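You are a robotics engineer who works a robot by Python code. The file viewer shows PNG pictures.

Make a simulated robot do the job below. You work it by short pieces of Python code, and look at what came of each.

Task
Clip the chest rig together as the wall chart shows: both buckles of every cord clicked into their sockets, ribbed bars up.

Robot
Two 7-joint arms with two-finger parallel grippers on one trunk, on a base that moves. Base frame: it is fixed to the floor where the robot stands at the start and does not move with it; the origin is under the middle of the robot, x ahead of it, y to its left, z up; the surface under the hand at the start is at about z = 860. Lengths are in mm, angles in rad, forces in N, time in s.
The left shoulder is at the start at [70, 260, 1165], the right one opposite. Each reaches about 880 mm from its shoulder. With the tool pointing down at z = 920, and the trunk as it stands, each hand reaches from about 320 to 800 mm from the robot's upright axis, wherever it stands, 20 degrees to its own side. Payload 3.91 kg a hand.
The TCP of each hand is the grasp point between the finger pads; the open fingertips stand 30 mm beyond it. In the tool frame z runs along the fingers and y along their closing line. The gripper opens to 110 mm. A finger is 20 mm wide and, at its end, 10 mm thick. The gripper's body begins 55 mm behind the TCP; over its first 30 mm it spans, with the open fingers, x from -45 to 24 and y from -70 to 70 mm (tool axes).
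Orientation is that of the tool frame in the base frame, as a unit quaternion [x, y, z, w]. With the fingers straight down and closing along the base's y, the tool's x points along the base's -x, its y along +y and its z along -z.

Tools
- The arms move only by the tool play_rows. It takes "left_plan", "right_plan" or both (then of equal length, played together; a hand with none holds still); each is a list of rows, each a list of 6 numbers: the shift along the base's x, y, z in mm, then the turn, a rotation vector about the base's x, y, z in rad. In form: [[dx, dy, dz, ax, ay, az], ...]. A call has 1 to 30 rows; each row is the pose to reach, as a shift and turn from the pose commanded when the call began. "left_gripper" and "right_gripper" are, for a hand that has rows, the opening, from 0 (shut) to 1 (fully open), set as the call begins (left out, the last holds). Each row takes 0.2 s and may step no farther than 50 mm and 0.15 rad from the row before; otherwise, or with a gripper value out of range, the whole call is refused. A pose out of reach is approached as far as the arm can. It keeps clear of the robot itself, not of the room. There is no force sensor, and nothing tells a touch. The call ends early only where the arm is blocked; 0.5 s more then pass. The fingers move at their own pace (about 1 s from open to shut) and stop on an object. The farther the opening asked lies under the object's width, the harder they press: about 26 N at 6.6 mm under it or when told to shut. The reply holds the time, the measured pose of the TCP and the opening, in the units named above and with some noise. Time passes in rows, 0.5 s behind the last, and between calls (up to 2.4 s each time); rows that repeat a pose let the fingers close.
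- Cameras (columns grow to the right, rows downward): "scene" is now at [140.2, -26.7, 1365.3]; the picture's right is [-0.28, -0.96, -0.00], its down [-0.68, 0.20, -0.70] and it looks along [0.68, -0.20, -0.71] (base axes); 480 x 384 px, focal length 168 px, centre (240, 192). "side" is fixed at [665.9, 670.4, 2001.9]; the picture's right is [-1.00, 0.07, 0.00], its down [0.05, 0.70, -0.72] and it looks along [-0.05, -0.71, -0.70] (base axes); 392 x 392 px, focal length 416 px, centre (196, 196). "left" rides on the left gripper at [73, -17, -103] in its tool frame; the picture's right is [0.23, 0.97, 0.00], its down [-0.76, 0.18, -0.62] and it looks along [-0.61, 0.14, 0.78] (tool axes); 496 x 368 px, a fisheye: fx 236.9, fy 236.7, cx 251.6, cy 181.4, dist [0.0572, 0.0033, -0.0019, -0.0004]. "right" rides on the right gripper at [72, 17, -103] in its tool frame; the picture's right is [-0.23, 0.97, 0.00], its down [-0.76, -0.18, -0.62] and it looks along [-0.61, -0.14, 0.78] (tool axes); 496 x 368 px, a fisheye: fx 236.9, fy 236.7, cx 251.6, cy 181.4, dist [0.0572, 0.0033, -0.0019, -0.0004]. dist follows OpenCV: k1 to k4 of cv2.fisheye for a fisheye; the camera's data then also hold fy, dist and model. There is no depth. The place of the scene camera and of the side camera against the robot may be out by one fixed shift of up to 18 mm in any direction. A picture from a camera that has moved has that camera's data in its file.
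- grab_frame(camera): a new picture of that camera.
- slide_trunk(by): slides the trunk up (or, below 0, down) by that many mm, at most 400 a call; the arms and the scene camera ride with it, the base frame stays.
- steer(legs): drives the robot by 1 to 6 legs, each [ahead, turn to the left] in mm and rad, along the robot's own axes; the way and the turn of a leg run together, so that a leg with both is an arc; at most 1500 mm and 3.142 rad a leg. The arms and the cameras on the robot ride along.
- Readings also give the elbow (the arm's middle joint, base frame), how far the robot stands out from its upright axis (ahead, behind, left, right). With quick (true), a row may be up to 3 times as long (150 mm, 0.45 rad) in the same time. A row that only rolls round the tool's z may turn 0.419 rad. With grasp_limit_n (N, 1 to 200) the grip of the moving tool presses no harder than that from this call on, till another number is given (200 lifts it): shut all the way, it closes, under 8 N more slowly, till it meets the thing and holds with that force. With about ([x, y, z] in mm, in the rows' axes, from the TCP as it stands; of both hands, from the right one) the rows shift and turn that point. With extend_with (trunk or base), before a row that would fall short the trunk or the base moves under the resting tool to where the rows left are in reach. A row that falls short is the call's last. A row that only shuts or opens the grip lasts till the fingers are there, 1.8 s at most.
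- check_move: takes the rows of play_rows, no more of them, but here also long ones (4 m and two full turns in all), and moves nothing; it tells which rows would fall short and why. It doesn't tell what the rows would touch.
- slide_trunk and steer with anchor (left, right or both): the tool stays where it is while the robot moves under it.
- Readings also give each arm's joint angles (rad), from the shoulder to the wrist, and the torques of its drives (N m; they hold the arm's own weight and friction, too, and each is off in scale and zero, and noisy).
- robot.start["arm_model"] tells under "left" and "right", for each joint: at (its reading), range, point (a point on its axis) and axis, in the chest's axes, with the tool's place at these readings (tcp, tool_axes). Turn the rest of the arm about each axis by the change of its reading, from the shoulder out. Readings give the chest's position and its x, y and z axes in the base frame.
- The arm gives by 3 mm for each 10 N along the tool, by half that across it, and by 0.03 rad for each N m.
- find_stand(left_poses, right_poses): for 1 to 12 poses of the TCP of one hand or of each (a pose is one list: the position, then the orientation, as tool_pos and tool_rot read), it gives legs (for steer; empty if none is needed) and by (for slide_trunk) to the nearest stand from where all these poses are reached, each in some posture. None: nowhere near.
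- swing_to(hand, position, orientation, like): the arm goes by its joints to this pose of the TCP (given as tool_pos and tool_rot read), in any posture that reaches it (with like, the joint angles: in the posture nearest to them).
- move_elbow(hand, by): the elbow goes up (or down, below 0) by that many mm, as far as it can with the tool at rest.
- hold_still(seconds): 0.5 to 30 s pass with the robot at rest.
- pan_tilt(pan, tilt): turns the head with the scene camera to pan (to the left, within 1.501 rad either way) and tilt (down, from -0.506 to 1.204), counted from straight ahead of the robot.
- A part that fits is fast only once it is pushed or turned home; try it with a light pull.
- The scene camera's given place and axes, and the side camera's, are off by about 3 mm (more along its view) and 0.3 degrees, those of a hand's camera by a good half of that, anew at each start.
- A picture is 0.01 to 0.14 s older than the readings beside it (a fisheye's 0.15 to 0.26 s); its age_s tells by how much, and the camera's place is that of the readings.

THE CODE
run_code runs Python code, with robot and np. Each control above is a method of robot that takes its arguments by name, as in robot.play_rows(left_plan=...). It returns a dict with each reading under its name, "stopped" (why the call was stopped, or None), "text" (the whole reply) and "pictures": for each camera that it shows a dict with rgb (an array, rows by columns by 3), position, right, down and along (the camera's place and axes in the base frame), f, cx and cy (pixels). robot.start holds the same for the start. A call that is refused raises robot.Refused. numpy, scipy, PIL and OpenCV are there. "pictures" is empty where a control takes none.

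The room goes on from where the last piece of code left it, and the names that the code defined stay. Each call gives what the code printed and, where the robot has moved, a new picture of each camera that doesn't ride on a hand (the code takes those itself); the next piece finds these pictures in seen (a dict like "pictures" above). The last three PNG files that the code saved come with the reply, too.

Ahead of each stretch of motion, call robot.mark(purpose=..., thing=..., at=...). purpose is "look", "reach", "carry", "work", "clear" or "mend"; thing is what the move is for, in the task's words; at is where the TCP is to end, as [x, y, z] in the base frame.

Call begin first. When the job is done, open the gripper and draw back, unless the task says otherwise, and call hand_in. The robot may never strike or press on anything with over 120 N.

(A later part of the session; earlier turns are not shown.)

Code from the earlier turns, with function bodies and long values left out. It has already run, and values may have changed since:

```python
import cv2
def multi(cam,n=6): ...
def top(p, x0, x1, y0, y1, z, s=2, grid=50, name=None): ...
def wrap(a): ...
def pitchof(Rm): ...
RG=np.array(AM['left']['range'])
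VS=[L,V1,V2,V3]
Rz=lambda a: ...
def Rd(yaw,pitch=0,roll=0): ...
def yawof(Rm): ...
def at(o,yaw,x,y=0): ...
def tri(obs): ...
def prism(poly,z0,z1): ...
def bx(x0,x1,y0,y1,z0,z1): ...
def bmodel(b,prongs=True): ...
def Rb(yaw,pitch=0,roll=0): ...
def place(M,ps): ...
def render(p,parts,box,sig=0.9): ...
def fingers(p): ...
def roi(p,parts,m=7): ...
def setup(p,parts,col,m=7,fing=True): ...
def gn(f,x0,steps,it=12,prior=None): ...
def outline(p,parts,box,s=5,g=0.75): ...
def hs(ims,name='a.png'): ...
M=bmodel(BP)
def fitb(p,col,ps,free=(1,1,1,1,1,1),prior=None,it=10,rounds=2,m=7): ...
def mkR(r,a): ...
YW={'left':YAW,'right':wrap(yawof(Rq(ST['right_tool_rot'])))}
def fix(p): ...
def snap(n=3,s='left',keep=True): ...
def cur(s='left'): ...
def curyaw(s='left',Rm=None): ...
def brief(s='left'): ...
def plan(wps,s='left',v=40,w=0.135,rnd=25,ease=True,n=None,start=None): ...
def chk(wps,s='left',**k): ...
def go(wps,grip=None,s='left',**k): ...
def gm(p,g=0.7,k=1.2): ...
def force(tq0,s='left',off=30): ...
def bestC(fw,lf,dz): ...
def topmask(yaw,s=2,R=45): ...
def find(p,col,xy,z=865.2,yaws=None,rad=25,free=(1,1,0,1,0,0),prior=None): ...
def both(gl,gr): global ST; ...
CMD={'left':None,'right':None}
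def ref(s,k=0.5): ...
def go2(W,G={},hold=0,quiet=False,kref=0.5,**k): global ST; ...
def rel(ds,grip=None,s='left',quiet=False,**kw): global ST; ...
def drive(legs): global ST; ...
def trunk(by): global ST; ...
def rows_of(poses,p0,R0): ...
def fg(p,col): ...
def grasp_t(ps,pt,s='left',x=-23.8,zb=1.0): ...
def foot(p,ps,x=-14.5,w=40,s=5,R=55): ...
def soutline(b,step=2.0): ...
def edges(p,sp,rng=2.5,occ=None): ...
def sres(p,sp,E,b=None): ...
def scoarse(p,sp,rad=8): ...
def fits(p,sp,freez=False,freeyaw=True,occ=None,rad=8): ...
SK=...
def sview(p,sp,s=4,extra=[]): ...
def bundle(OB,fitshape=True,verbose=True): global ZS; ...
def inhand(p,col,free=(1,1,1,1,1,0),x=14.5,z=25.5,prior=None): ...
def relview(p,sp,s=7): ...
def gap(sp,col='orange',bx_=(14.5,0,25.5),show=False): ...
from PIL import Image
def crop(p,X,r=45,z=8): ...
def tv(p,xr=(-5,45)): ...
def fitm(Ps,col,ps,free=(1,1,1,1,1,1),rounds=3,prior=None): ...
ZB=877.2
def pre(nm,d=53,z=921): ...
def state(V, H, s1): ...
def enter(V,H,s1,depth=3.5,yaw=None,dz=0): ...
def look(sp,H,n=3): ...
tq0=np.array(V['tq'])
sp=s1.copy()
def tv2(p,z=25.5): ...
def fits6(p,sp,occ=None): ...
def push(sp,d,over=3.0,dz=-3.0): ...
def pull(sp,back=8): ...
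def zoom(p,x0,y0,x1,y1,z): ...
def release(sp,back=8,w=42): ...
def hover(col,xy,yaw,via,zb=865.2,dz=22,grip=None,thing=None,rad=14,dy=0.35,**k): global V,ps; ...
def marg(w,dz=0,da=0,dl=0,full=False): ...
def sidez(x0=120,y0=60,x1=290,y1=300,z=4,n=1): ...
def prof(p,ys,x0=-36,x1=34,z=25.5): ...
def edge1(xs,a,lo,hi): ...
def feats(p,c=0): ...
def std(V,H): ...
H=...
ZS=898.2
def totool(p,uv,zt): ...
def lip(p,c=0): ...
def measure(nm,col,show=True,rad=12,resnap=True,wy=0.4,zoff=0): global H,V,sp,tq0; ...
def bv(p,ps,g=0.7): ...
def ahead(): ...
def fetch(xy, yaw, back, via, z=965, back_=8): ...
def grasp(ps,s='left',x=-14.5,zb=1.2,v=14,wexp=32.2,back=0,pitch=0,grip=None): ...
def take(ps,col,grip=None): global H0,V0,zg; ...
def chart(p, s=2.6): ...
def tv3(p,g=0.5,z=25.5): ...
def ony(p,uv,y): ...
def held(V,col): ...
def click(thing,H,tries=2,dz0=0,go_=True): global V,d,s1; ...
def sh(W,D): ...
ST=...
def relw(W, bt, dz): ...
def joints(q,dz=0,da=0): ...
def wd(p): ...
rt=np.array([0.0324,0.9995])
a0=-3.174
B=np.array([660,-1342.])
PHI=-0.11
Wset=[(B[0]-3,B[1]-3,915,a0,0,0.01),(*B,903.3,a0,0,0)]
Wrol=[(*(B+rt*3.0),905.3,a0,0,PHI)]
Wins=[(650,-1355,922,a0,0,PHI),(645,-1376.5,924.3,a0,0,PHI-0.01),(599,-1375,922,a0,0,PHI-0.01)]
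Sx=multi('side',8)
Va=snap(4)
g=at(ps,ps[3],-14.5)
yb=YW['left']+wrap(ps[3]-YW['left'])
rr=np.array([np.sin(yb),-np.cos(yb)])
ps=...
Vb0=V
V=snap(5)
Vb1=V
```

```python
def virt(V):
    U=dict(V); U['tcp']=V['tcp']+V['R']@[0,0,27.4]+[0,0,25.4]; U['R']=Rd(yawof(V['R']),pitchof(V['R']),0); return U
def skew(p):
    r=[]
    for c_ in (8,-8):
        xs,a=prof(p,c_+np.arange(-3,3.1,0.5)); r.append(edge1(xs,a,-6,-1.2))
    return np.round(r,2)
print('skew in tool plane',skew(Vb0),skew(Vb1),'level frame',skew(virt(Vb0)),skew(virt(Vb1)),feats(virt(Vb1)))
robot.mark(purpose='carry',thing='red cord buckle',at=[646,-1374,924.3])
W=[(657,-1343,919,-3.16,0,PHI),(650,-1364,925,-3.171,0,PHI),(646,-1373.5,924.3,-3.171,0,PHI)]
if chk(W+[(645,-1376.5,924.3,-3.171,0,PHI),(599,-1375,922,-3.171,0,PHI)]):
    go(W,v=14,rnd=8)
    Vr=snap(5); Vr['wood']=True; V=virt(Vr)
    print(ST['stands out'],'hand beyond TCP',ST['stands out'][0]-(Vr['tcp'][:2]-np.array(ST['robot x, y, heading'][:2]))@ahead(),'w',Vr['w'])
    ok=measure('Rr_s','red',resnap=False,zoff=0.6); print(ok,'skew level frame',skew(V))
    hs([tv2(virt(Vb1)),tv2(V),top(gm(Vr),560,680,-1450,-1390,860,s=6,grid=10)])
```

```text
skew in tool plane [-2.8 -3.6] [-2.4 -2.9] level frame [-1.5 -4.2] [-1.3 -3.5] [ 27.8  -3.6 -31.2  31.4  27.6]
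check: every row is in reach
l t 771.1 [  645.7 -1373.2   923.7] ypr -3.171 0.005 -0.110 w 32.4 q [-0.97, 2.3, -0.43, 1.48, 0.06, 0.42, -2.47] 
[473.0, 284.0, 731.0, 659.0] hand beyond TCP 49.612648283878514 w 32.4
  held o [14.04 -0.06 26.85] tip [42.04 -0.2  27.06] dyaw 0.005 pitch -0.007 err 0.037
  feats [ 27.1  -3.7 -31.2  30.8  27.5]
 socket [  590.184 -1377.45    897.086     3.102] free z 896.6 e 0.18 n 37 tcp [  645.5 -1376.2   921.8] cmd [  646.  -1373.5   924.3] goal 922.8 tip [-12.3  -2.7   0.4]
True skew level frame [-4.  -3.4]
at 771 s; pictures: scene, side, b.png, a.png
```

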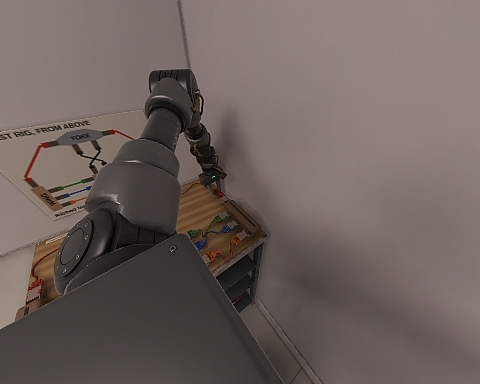

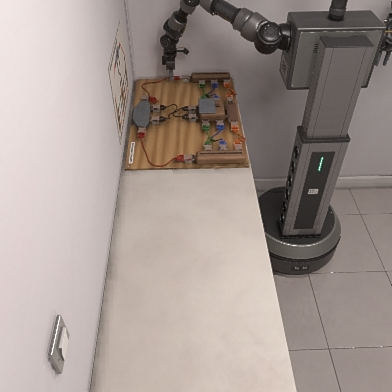

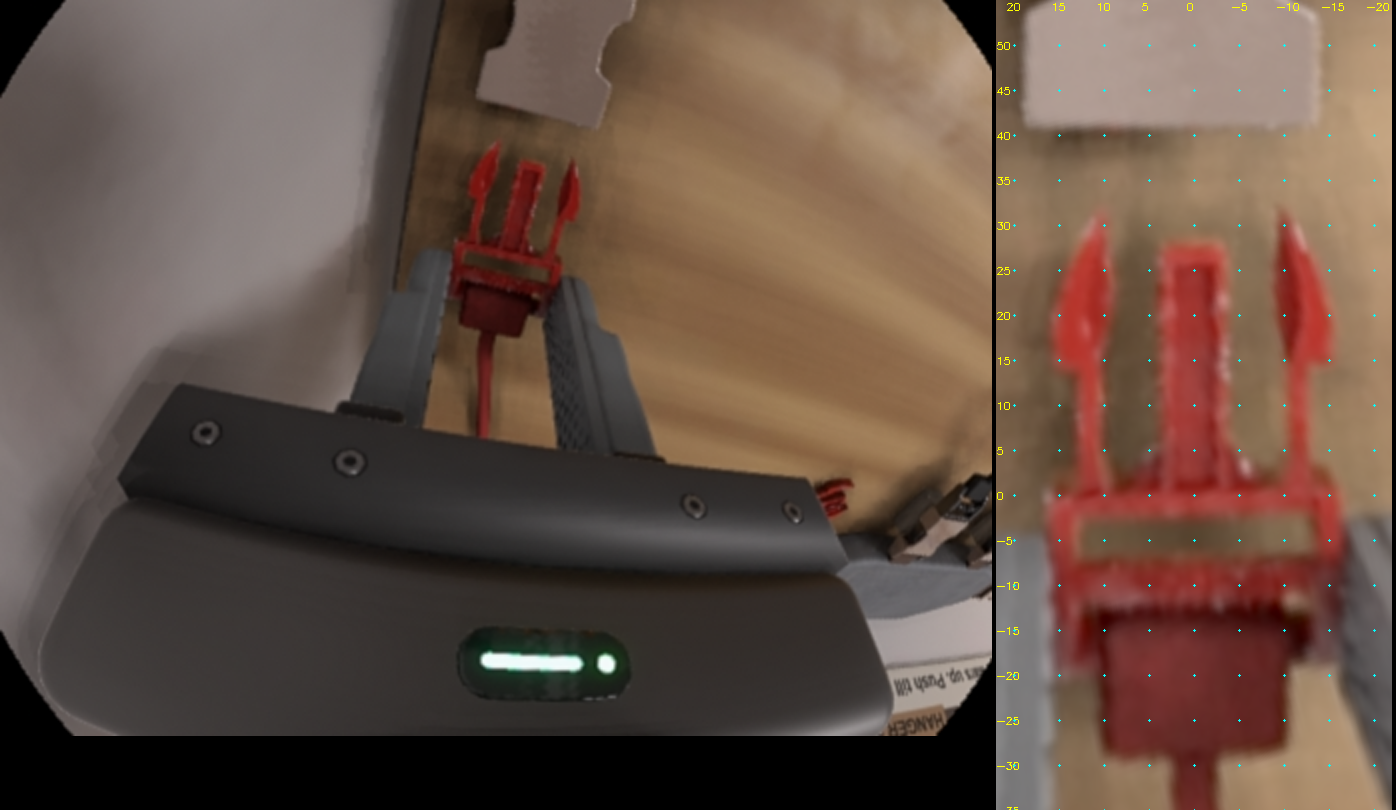

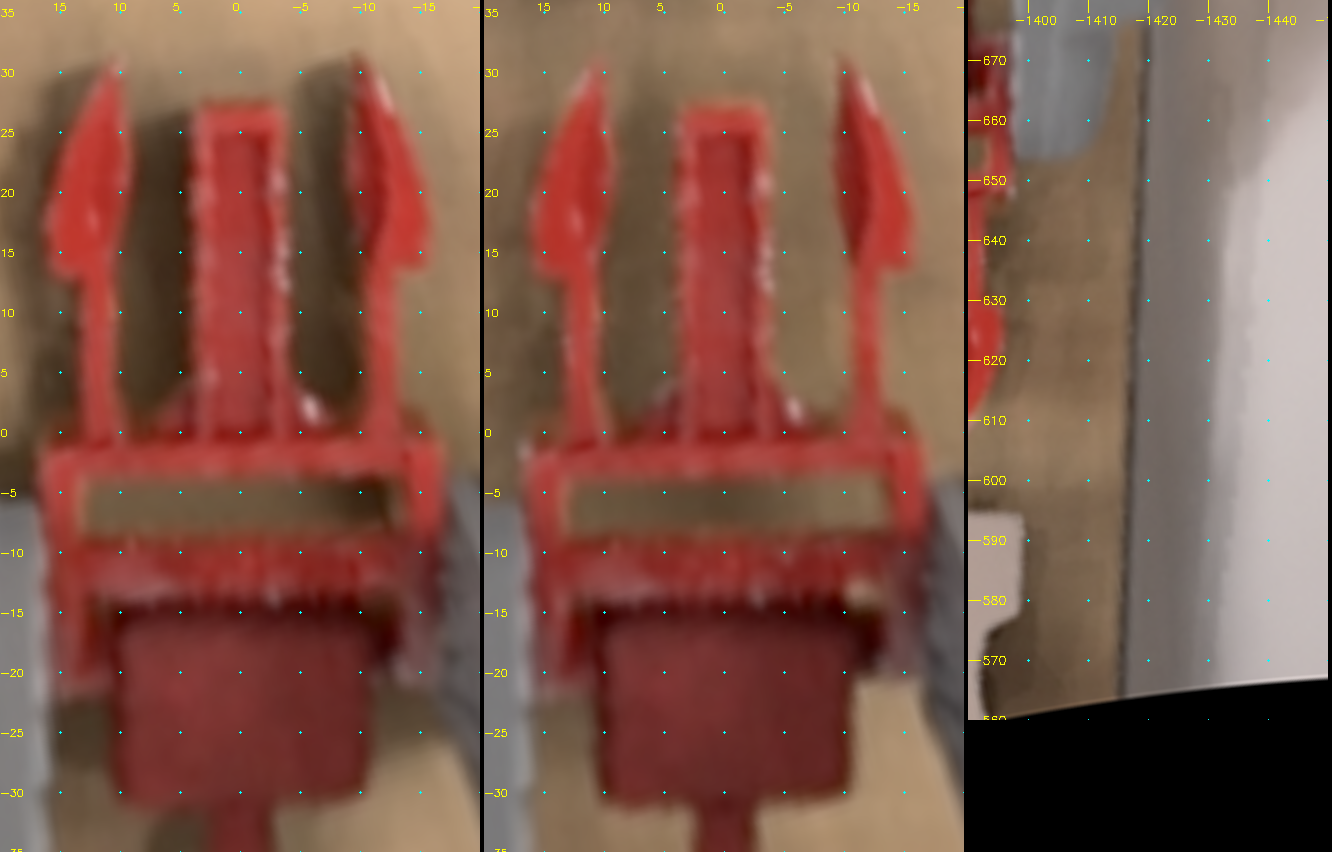

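```python
import inspect, dis
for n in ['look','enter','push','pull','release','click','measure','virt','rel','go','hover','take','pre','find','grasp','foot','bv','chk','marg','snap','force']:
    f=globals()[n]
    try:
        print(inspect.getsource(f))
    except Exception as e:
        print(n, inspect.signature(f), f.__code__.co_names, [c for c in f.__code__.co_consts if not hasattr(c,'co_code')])
print(sp, H if not isinstance(H,dict) else {k:(v if np.size(v)<20 else np.shape(v)) for k,v in H.items()})
```

```text
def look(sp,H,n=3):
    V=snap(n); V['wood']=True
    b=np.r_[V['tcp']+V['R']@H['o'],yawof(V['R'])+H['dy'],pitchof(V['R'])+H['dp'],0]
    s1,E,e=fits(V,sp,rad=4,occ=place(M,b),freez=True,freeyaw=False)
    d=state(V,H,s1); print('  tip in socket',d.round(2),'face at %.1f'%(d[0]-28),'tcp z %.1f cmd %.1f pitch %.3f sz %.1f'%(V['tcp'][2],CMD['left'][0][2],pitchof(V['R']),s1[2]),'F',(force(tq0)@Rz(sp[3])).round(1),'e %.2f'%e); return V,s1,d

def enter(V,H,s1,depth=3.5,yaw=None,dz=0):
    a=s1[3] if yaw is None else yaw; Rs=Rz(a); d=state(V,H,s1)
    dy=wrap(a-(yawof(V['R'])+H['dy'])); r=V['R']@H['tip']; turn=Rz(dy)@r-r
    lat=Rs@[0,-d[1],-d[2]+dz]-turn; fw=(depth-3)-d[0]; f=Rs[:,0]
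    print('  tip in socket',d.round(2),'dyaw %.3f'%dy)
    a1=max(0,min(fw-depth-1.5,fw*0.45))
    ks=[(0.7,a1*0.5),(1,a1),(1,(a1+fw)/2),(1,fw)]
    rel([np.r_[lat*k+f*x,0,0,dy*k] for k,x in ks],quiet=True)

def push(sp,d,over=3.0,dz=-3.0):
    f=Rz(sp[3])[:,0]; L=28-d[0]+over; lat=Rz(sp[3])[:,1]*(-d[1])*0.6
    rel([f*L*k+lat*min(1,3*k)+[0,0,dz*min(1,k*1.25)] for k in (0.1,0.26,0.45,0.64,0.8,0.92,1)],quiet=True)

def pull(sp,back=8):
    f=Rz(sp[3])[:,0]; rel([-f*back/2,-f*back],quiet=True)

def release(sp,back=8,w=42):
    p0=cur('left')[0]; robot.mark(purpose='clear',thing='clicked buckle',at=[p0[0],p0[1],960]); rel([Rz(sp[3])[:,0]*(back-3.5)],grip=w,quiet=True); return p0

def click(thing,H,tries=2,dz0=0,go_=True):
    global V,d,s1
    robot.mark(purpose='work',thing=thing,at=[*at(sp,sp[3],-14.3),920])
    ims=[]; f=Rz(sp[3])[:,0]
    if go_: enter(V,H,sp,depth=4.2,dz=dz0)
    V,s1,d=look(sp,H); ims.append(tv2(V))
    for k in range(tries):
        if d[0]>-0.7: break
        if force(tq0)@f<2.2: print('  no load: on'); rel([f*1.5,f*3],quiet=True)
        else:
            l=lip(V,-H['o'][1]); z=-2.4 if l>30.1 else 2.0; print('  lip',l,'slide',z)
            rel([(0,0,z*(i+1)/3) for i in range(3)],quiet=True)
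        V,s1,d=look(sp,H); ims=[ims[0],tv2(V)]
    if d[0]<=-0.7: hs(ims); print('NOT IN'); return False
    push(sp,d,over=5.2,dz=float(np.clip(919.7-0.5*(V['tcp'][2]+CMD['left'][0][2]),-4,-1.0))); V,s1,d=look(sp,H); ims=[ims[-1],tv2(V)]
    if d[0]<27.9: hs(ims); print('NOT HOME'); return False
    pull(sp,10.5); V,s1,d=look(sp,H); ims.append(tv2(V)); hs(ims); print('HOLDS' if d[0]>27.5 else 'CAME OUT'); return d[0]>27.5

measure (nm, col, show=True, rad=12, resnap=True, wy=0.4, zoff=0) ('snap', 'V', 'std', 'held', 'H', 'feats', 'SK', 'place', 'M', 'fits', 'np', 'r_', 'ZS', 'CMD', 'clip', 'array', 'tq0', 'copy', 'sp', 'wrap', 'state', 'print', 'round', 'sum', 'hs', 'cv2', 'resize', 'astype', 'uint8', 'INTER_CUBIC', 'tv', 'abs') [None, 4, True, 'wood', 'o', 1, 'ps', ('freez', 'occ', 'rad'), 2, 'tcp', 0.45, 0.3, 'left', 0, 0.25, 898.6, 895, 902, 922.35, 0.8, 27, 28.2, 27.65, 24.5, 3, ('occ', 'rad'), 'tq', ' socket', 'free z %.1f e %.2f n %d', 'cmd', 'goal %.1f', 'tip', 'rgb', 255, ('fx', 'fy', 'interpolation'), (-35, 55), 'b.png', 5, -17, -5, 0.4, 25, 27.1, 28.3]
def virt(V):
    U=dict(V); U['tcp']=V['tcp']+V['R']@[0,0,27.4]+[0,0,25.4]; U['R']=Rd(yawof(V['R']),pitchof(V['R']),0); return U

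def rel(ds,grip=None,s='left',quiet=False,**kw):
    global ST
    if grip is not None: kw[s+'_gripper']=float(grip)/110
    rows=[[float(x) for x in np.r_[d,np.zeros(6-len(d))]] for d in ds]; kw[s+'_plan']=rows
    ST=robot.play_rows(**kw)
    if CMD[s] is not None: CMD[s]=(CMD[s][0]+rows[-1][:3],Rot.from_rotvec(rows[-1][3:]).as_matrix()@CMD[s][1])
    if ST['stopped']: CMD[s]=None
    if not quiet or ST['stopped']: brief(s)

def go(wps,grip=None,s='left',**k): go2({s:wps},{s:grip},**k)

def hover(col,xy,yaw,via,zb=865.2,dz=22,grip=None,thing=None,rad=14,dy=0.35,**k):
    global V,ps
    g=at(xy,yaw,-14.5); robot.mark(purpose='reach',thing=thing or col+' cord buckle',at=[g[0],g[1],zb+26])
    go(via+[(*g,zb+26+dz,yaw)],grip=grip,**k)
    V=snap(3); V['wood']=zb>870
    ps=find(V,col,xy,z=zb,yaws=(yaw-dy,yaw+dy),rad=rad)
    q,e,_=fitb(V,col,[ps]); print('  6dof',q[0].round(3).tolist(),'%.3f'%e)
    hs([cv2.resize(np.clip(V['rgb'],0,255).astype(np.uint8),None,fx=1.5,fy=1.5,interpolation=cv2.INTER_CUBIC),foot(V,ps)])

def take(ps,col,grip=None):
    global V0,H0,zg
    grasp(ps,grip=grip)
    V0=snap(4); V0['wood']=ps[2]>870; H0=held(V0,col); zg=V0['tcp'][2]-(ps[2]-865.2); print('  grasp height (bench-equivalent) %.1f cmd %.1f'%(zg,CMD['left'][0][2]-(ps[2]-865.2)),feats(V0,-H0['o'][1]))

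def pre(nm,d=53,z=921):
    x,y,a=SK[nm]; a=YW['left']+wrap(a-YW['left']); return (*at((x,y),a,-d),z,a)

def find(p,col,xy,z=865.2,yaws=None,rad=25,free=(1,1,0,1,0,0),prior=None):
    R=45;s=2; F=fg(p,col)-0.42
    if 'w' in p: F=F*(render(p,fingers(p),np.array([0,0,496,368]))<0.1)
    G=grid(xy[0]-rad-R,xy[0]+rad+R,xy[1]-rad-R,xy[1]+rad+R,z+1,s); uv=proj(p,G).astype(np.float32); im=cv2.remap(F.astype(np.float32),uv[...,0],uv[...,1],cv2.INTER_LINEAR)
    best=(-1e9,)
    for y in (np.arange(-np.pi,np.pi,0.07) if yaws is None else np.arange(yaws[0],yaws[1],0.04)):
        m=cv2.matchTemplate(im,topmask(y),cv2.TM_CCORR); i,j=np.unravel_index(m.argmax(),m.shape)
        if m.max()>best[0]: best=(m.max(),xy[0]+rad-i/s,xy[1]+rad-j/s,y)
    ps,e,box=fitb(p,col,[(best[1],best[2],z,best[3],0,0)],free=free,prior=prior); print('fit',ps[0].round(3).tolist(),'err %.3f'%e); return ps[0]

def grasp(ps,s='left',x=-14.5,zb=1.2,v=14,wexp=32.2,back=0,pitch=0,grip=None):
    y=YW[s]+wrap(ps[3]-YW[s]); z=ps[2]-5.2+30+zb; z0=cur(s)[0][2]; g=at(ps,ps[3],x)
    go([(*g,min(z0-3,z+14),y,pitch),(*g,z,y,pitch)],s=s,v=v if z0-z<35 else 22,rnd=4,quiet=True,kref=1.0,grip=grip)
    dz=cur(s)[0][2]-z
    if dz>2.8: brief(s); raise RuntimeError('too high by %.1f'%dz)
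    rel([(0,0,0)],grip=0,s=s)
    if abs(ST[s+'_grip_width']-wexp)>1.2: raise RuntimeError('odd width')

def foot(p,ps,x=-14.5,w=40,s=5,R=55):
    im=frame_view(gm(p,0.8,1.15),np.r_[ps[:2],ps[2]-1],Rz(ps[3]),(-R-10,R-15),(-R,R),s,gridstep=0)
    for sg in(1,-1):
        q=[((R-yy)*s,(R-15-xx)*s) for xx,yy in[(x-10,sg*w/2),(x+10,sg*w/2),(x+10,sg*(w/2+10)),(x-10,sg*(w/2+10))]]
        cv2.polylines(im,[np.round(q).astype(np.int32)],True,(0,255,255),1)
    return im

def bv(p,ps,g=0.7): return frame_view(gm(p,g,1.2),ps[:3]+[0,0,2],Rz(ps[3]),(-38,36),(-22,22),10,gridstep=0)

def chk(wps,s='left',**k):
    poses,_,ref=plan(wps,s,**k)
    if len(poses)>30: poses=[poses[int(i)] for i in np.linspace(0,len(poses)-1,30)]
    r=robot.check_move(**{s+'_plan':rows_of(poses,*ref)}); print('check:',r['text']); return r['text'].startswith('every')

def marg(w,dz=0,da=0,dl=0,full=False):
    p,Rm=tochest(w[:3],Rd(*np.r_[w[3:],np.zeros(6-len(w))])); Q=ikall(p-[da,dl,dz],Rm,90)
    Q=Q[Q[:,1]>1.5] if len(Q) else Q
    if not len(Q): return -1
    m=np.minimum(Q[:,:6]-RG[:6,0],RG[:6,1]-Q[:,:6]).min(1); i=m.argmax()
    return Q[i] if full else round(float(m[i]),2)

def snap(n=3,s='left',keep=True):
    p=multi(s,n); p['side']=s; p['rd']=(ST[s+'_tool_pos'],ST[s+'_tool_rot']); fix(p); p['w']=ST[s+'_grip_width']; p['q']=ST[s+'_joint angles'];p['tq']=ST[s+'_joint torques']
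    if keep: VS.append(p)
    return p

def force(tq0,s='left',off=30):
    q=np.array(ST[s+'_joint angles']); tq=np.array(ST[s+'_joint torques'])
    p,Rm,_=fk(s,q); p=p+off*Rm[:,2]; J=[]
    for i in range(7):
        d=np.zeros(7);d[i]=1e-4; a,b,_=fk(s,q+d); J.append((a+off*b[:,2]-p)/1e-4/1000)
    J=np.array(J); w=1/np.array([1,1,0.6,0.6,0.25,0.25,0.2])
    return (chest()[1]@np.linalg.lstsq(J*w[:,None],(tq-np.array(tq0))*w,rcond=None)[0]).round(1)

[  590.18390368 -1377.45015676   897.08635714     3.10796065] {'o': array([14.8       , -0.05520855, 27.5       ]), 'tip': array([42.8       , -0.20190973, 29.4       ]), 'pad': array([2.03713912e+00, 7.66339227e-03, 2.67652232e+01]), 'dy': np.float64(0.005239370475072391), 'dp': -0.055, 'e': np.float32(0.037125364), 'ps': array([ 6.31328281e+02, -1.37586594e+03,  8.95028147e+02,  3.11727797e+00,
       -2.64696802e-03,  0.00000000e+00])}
at 771 s; pictures: none, as the robot has not moved
```

```python
look_std=look
def lookv(sp,H,n=3):
    V=virt(snap(n)); V['wood']=True
    b=np.r_[V['tcp']+V['R']@H['o'],yawof(V['R'])+H['dy'],pitchof(V['R'])+H['dp'],0]
    s1,E,e=fits(V,sp,rad=4,occ=place(M,b),freez=True,freeyaw=False)
    d=state(V,H,s1); print('  tip in socket',d.round(2),'face at %.1f'%(d[0]-28),'tcp z %.1f cmd %.1f pitch %.3f sz %.1f'%(V['tcp'][2],CMD['left'][0][2],pitchof(V['R']),s1[2]),'F',(force(tq0)@Rz(sp[3])).round(1),'e %.2f'%e); return V,s1,d
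V,s1,d=lookv(sp,H); im0=tv2(V)
print(state(V,H,sp))
robot.mark(purpose='work',thing='red cord buckle into right strap top socket',at=[*at(sp,sp[3],-14.3),921])
enter(V,H,sp,depth=4.2)
V,s1,d=lookv(sp,H)
hs([im0,tv2(V)]); brief('left')
```

```text
tip in socket [-12.31  -2.58   0.3 ] face at -40.3 tcp z 921.8 cmd 924.3 pitch 0.005 sz 897.2 F [0. 0. 0.] e 0.20
[-12.2936385   -2.702785     0.43102372]
  tip in socket [-12.29  -2.7    0.43] dyaw -0.009
  tip in socket [-1.52  0.38  0.56] face at -29.5 tcp z 921.7 cmd 923.9 pitch -0.003 sz 896.5 F [ 6.3 -0.7 -0.5] e 0.21
l t 772.3 [  635.4 -1377.    923.5] ypr -3.180 -0.003 -0.112 w 32.4 q [-0.96, 2.33, -0.43, 1.52, 0.05, 0.39, -2.46]
at 772 s; pictures: scene, side, a.png
```

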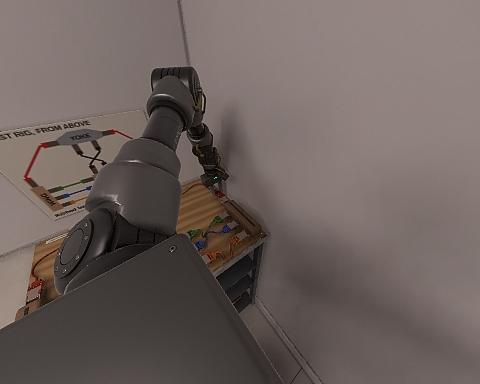

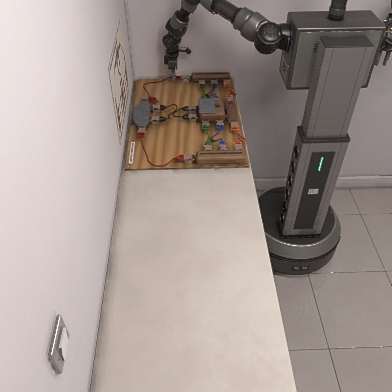

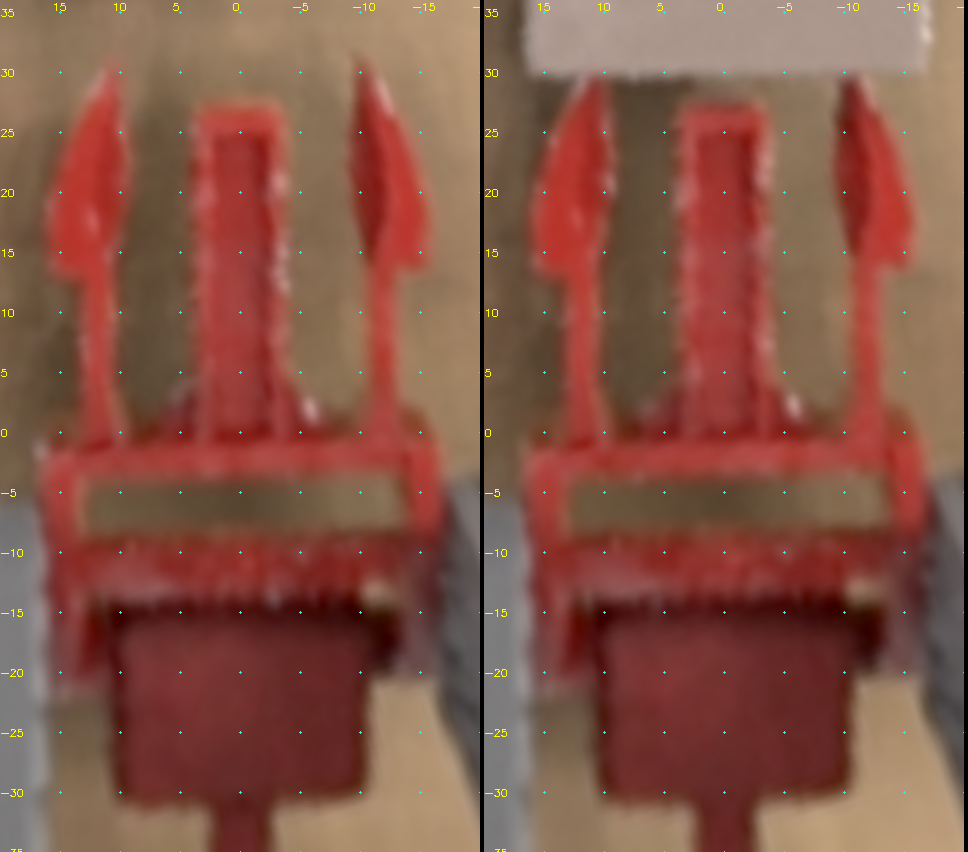

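```python
print(lip(V,-H['o'][1]), feats(V,-H['o'][1]))
hs([cv2.resize(np.clip(V['rgb'],0,255).astype(np.uint8),None,fx=2.2,fy=2.2,interpolation=cv2.INTER_CUBIC)])
```

```text
29.0 [ 29.8  -3.5 -31.   33.3  27.5]
at 772 s; pictures: a.png
```

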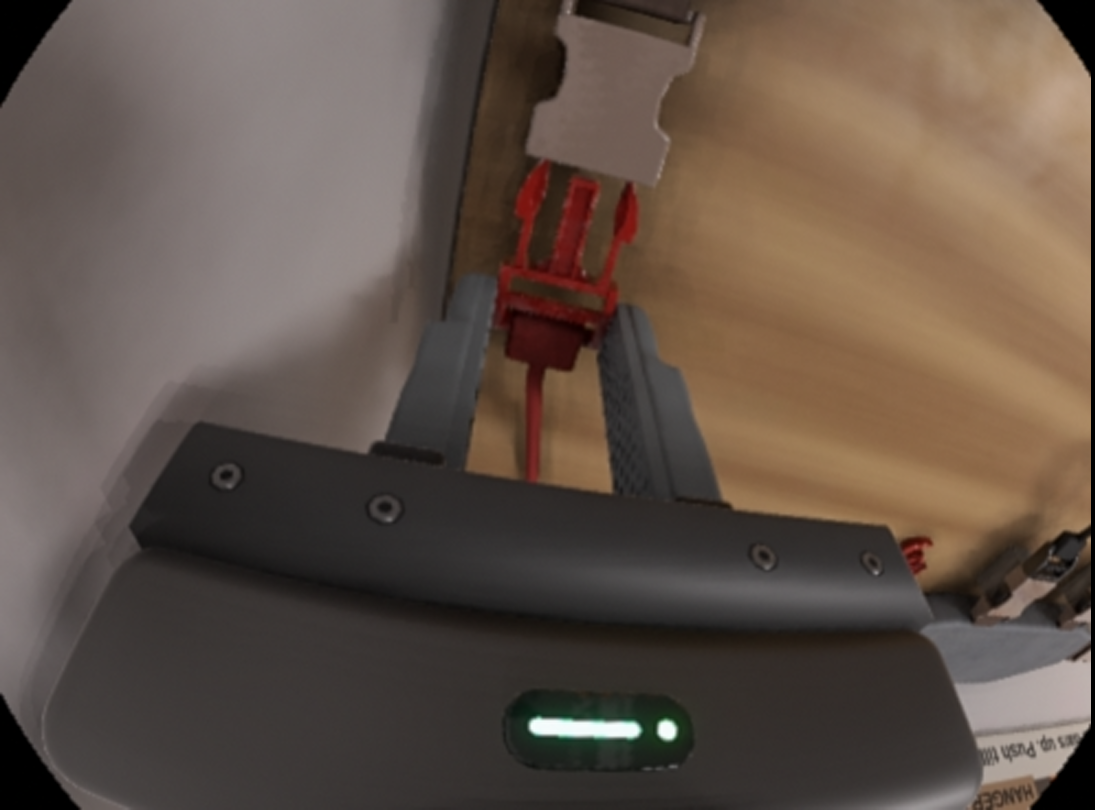

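```python
im0=tv2(V)
rel([(0,0,2.0*(i+1)/3) for i in range(3)],quiet=True)
V,s1,d=lookv(sp,H); print(lip(V,-H['o'][1]))
hs([im0,tv2(V)]); brief('left')
```

```text
tip in socket [1.29 0.88 1.67] face at -26.7 tcp z 922.0 cmd 925.9 pitch 0.004 sz 896.0 F [-0.4 -0.5  3.5] e 0.24
26.9
l t 773.1 [  631.9 -1377.6   923.8] ypr -3.180 0.004 -0.111 w 32.4 q [-0.96, 2.33, -0.42, 1.52, 0.05, 0.39, -2.46]
at 773 s; pictures: scene, side, a.png
```

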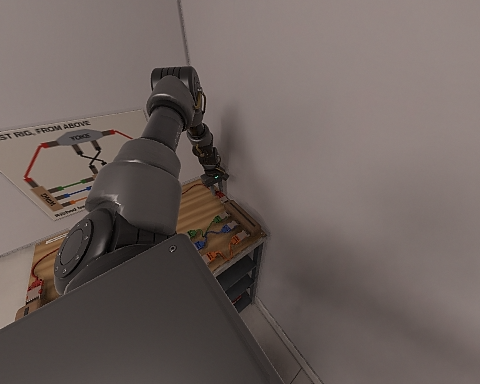

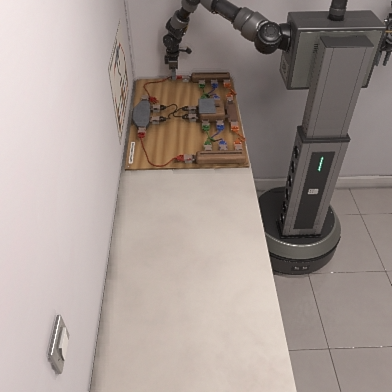

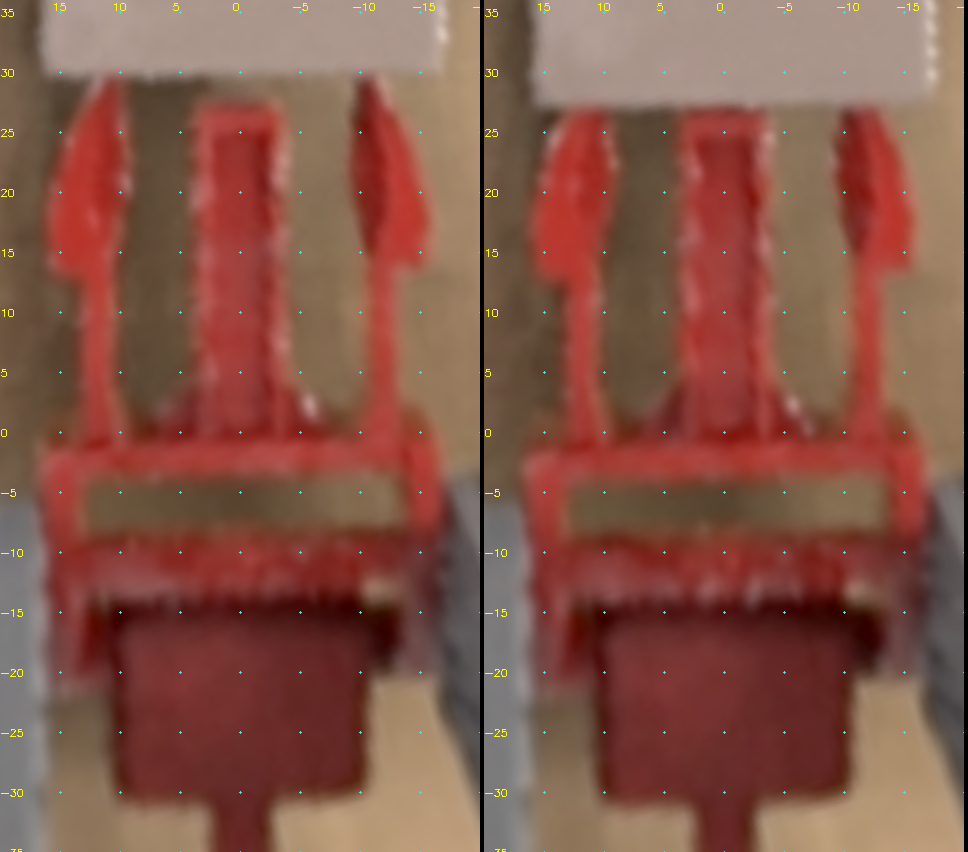

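```python
im0=tv2(V)
dz=float(np.clip(919.7-0.5*(V['tcp'][2]+CMD['left'][0][2]-1.93),-4,-1.0)); print(dz)
push(sp,d,over=5.2,dz=dz)
V,s1,d=lookv(sp,H); ims=[im0,tv2(V)]
if d[0]>=27.9:
    pull(sp,10.5); V,s1,d=lookv(sp,H); ims=[ims[-1],tv2(V)]
hs(ims); brief('left')
```

```text
-3.267403721769483
  tip in socket [29.3   0.15 -1.57] face at 1.3 tcp z 920.7 cmd 922.6 pitch -0.004 sz 897.6 F [ 8.9 -1.2 -2.3] e 0.15
  tip in socket [29.51  0.27 -3.35] face at 1.5 tcp z 921.2 cmd 922.6 pitch 0.016 sz 900.7 F [-8.3  1.4 -2.2] e 0.07
l t 775.5 [  605.8 -1375.6   923. ] ypr -3.181 0.016 -0.107 w 32.4 q [-0.94, 2.31, -0.36, 1.59, -0.03, 0.34, -2.48]
at 776 s; pictures: scene, side, a.png
```

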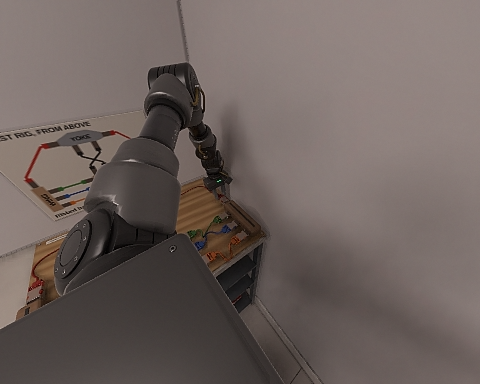

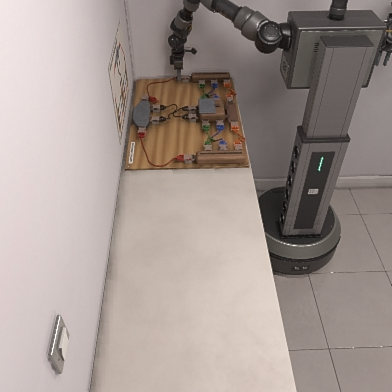

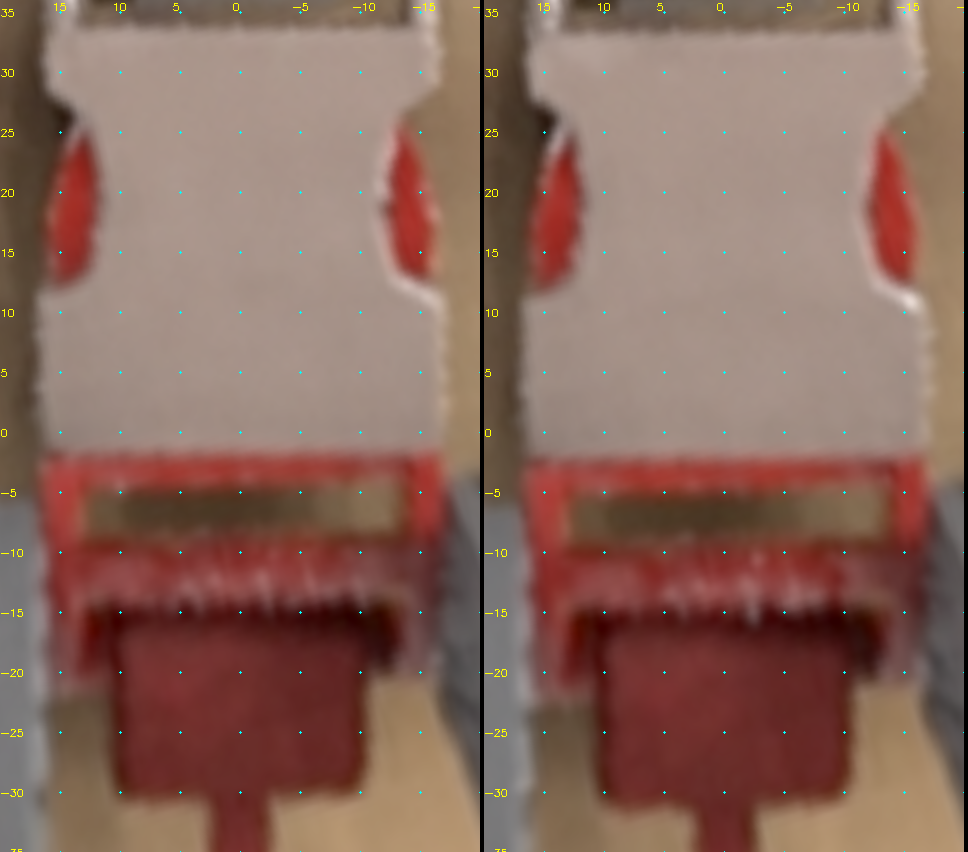

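```python
Vr=snap(3)
hs([cv2.resize(np.clip(Vr['rgb'],0,255).astype(np.uint8),None,fx=2.2,fy=2.2,interpolation=cv2.INTER_CUBIC)])
print(SK)
```

```text
{'Lg_s': (507.2, -769, 1.539), 'Lb_s': (441.4, -767, 1.539), 'Lo_s': (375, -765, 1.539), 'Lg_c': (503.5, -916, -1.603), 'Lb_c': (436.7, -913.5, -1.603), 'Lo_c': (371.6, -897.6, -1.604), 'Lr_s': (615, -694, 3.109), 'Rg_s': (489, -1293.5, -1.601), 'Rb_s': (424.5, -1292.5, -1.602), 'Ro_s': (np.float64(358.270272), np.float64(-1287.542598), -1.603), 'Rg_c': (493.5, -1146, 1.54), 'Rb_c': (428.6, -1144.5, 1.538), 'Ro_c': (np.float64(363.359392), np.float64(-1154.9902405), 1.54), 'Rr_s': (590.5, -1378, 3.112), 'Lk_p': (578, -1001, 3.112), 'Rk_p': (575.6, -1068, 3.109), 'Rk_y': (711, -1089.5, -0.028), 'Lk_y': (713.7, -987, -0.032), 'Lr_y': (795, -882.5, -1.601), 'Rr_y': (786, -1193, 1.539)}
at 776 s; pictures: a.png
```

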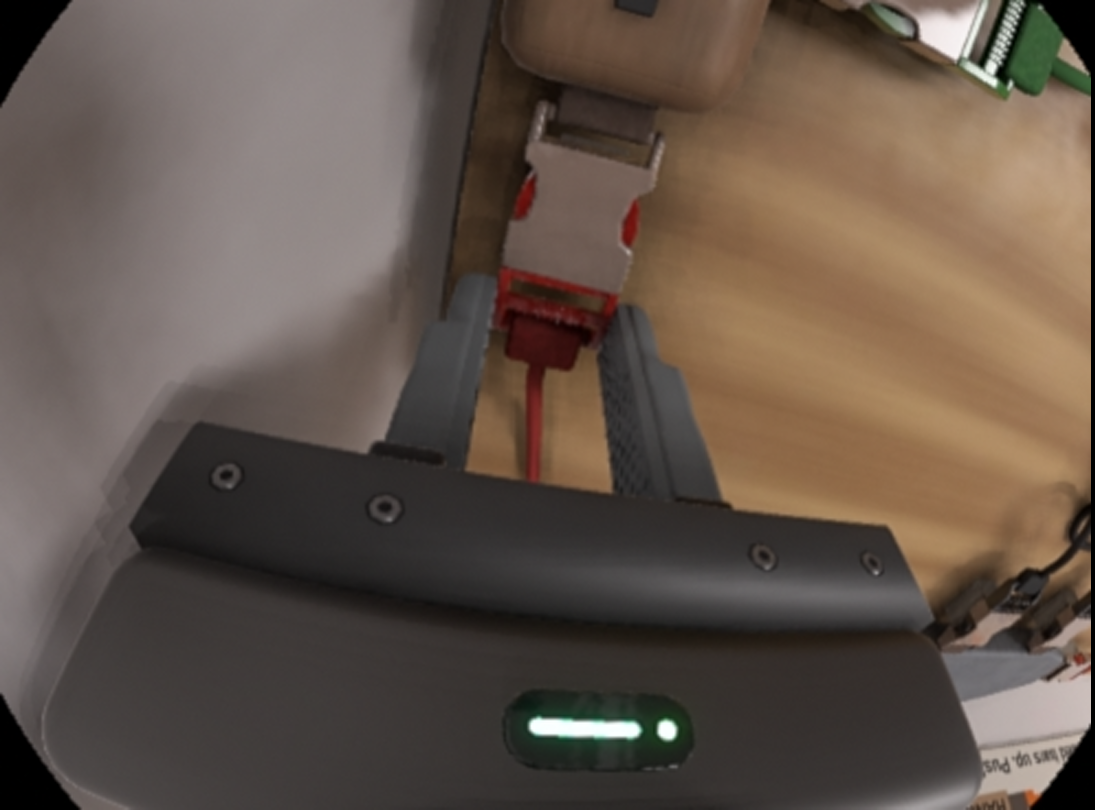

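```python
S=multi('side',10)
hs([zoom(S,120,55,220,145,9)])
im=top(S,560,870,-1440,-1100,878,s=3); Image.fromarray(np.clip(im,0,255).astype(np.uint8)).save('b.png')
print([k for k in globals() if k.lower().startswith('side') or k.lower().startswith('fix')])
```

```text
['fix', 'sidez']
at 776 s; pictures: a.png, b.png
```

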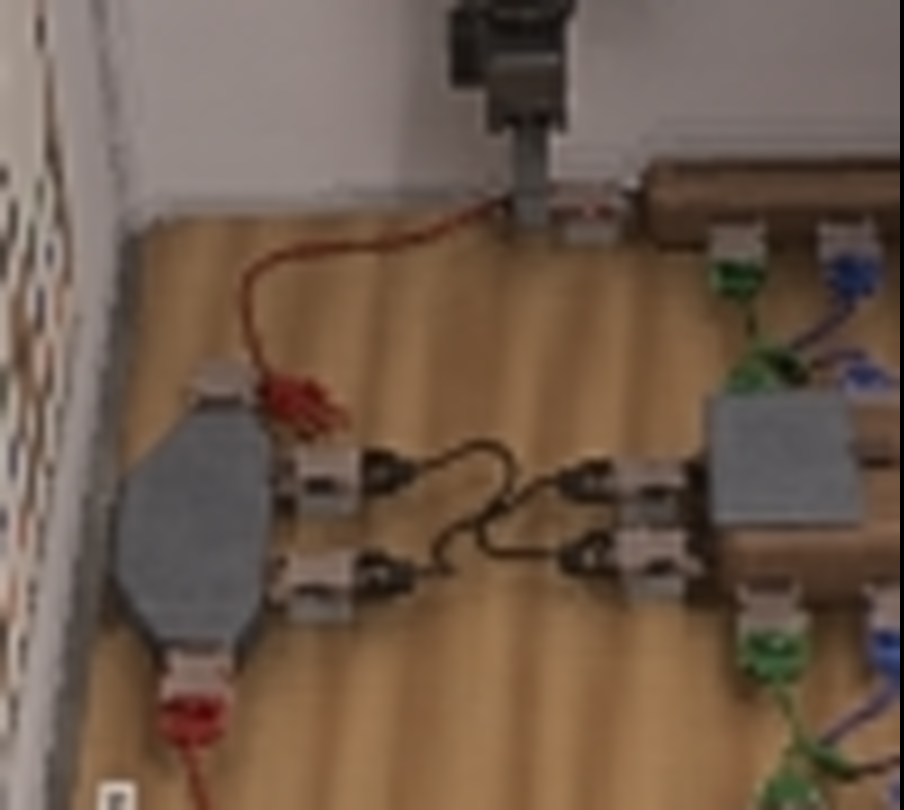

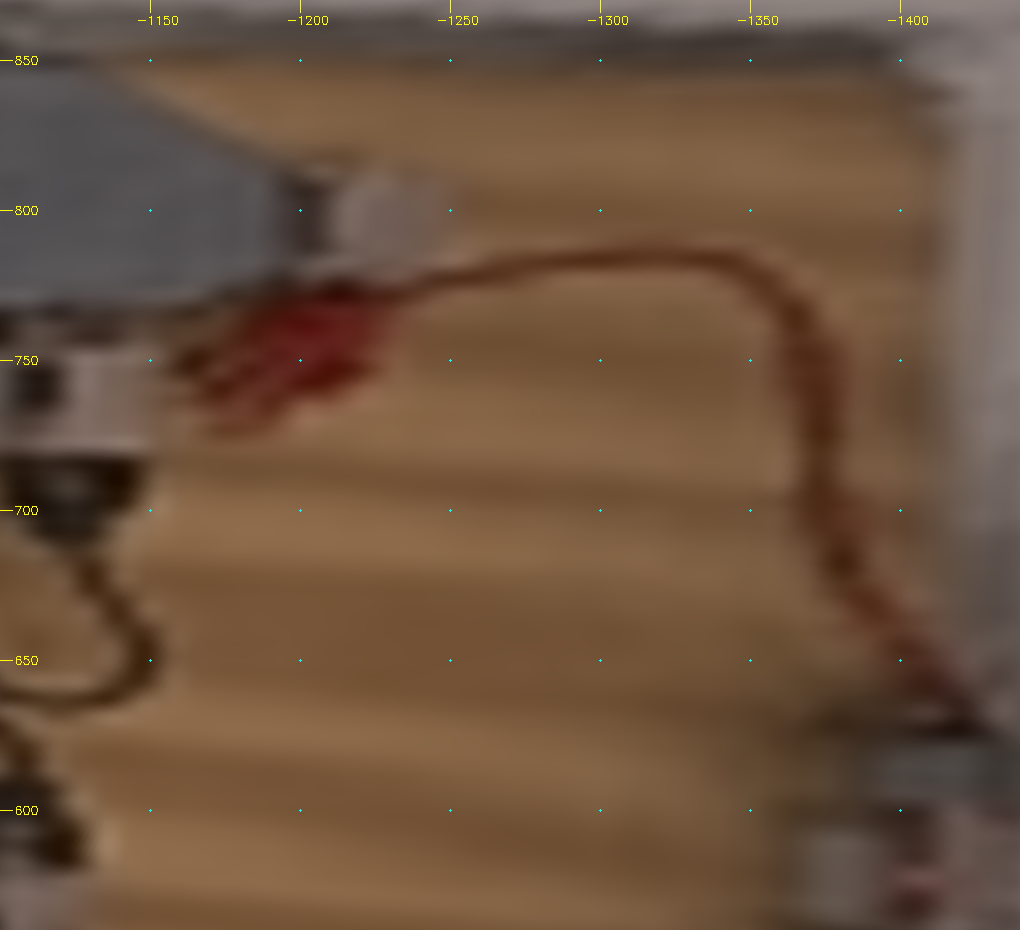

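```python
print(RG, YW, ST['chest position'])
g=at((742,-1188),2.08,-14.5)
for dz in (0,-30,-60,-90):
    print(dz,[marg(np.array(w),dz=dz) for w in [(*g,929,2.08),(*g,903,2.08),(784,-1248,922,1.539),(785.5,-1207,920,1.539),(785,-1215,975,1.539),(620,-1370,960,-3.18),(690,-1280,975,-1.0)]])
for w in [(*g,903,2.08),(784,-1248,922,1.539),(785.5,-1207,920,1.539)]: print(np.round(marg(np.array(w),full=True),2))
p0=cur('left')[0]
W=[(p0[0]+2,p0[1]+3,955,-3.18,0,-0.11),(625,-1335,975,-3.1,0,-0.05),(660,-1270,980,-2.3),(700,-1230,975,0.5),(*g,929,2.08)]
chk(W,w=0.145)
chk(W+[(*g,903,2.08),(*g,925,2.08),(770,-1250,925,1.7),(784,-1248,922,1.539),(785.5,-1202,920,1.539)],w=0.145)
```

```text
[[-1.15192  2.96706]
 [-0.40143  2.56563]
 [-2.56563  2.56563]
 [ 0.03491  2.51327]
 [-1.46608  1.46608]
 [-2.00713  2.00713]
 [-3.00197  3.00197]] {'left': np.float64(-3.171), 'right': np.float64(-1.600999999999999)} [-19.5, -932.7, 1259.3]
0 [0.72, 0.77, 0.33, 0.68, 0.68, 0.35, 0.62]
-30 [0.68, 0.71, 0.49, 0.71, 0.63, 0.44, 0.58]
-60 [0.62, 0.67, 0.62, 0.67, 0.58, 0.49, 0.53]
-90 [0.57, 0.62, 0.61, 0.62, 0.53, 0.45, 0.48]
[-2.8000e-01  1.8000e+00 -6.5000e-01  1.3400e+00 -6.8000e-01  4.1000e-01
  2.0200e+00 -6.3000e-01  1.1167e+02  6.3321e+02  5.8060e+01]
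[-8.2000e-01  1.8800e+00 -2.3000e-01  1.0800e+00 -6.1000e-01  6.3000e-01
  1.5200e+00 -4.9000e-01  1.6863e+02  6.2333e+02  5.1100e+01]
[-4.7000e-01  1.7900e+00 -4.5000e-01  1.1400e+00 -7.4000e-01  5.3000e-01
  1.3800e+00 -6.3000e-01  1.2622e+02  6.3257e+02  4.9080e+01]
check: every row is in reach
check: every row is in reach
at 776 s; pictures: scene, side
```

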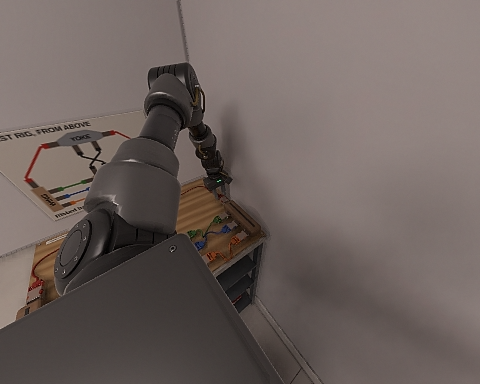

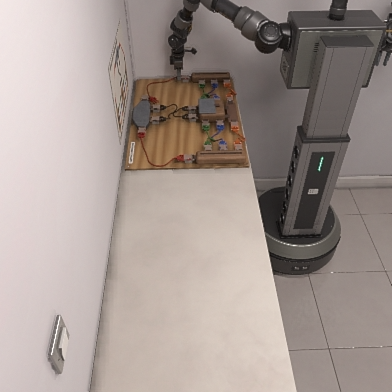

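```python
p0=cur('left')[0]
robot.mark(purpose='clear',thing='clicked buckle',at=[p0[0],p0[1],960])
rel([Rz(sp[3])[:,0]*4.5],grip=42,quiet=True,grasp_limit_n=200)
print(ST['left_grip_width'])
p0=cur('left')[0]
hover('red',(742,-1188),2.08,[(p0[0]+2,p0[1]+4,958,-3.18,0,-0.11),(625,-1335,975,-3.1,0,-0.05),(660,-1270,980,-2.3),(700,-1230,975,0.5)],zb=ZB,dz=30,rnd=20,thing='red cord second buckle',rad=18,w=0.145)
```

```text
41.4
l t 784.8 [  748.3 -1203.2   933.8] ypr 2.078 0.003 -0.006 w 41.4 q [0.24, 1.74, -0.84, 1.31, -1.03, 0.31, 1.84] 
fit [743.011, -1189.765, 877.2, 2.14, 0.0, 0.0] err 0.018
  6dof [742.735, -1189.487, 878.267, 2.141, 0.009, -0.009] 0.018
at 785 s; pictures: scene, side, a.png
```

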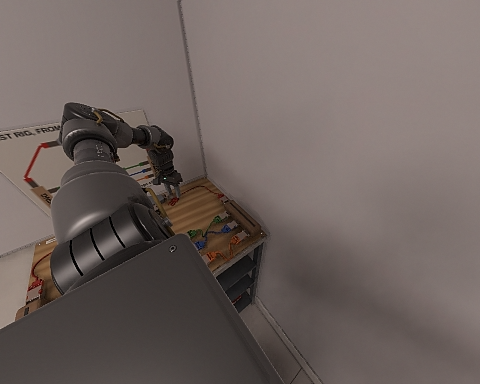

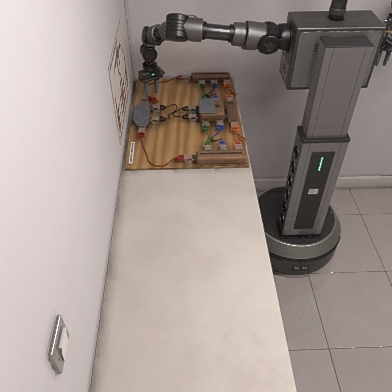

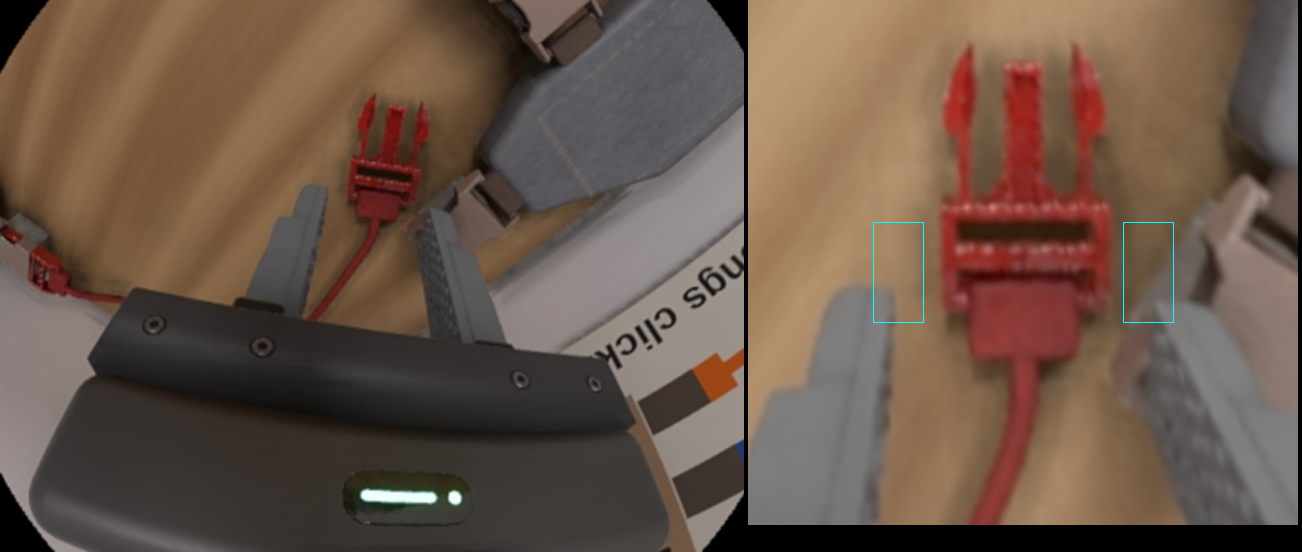

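```python
sk,E,e=fits(V,np.r_[786,-1193,ZS,1.539],rad=10); print(sk,e)
Rb=Rz(ps[3])
for lab,(x,y) in dict(mouthL=(0,16.7),mouthR=(0,-16.7),backL=(40,16.7)).items():
    p=at(sk,sk[3],x,y); print(lab,p.round(1),(Rb[:2,:2].T@(p-ps[:2])).round(1))
print([(i,round(v['w'],1),v['tcp'].round(0).tolist()) for i,v in enumerate(VS) if 15<v['w']<27])
im=top(V,700,830,-1260,-1130,ZS,s=6,grid=10); im2=top(V,700,830,-1260,-1130,880,s=6,grid=10)
hs([im,im2]); Image.fromarray(bv(V,ps)).save('b.png')
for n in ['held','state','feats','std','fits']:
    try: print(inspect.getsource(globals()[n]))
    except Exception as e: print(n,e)
```

```text
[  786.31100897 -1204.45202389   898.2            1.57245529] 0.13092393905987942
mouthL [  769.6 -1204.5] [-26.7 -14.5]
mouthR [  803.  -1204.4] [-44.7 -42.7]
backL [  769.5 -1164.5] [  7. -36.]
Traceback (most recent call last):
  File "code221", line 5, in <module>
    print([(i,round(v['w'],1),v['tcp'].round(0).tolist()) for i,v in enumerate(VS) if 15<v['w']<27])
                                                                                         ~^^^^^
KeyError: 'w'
at 785 s; pictures: none, as the robot has not moved
```

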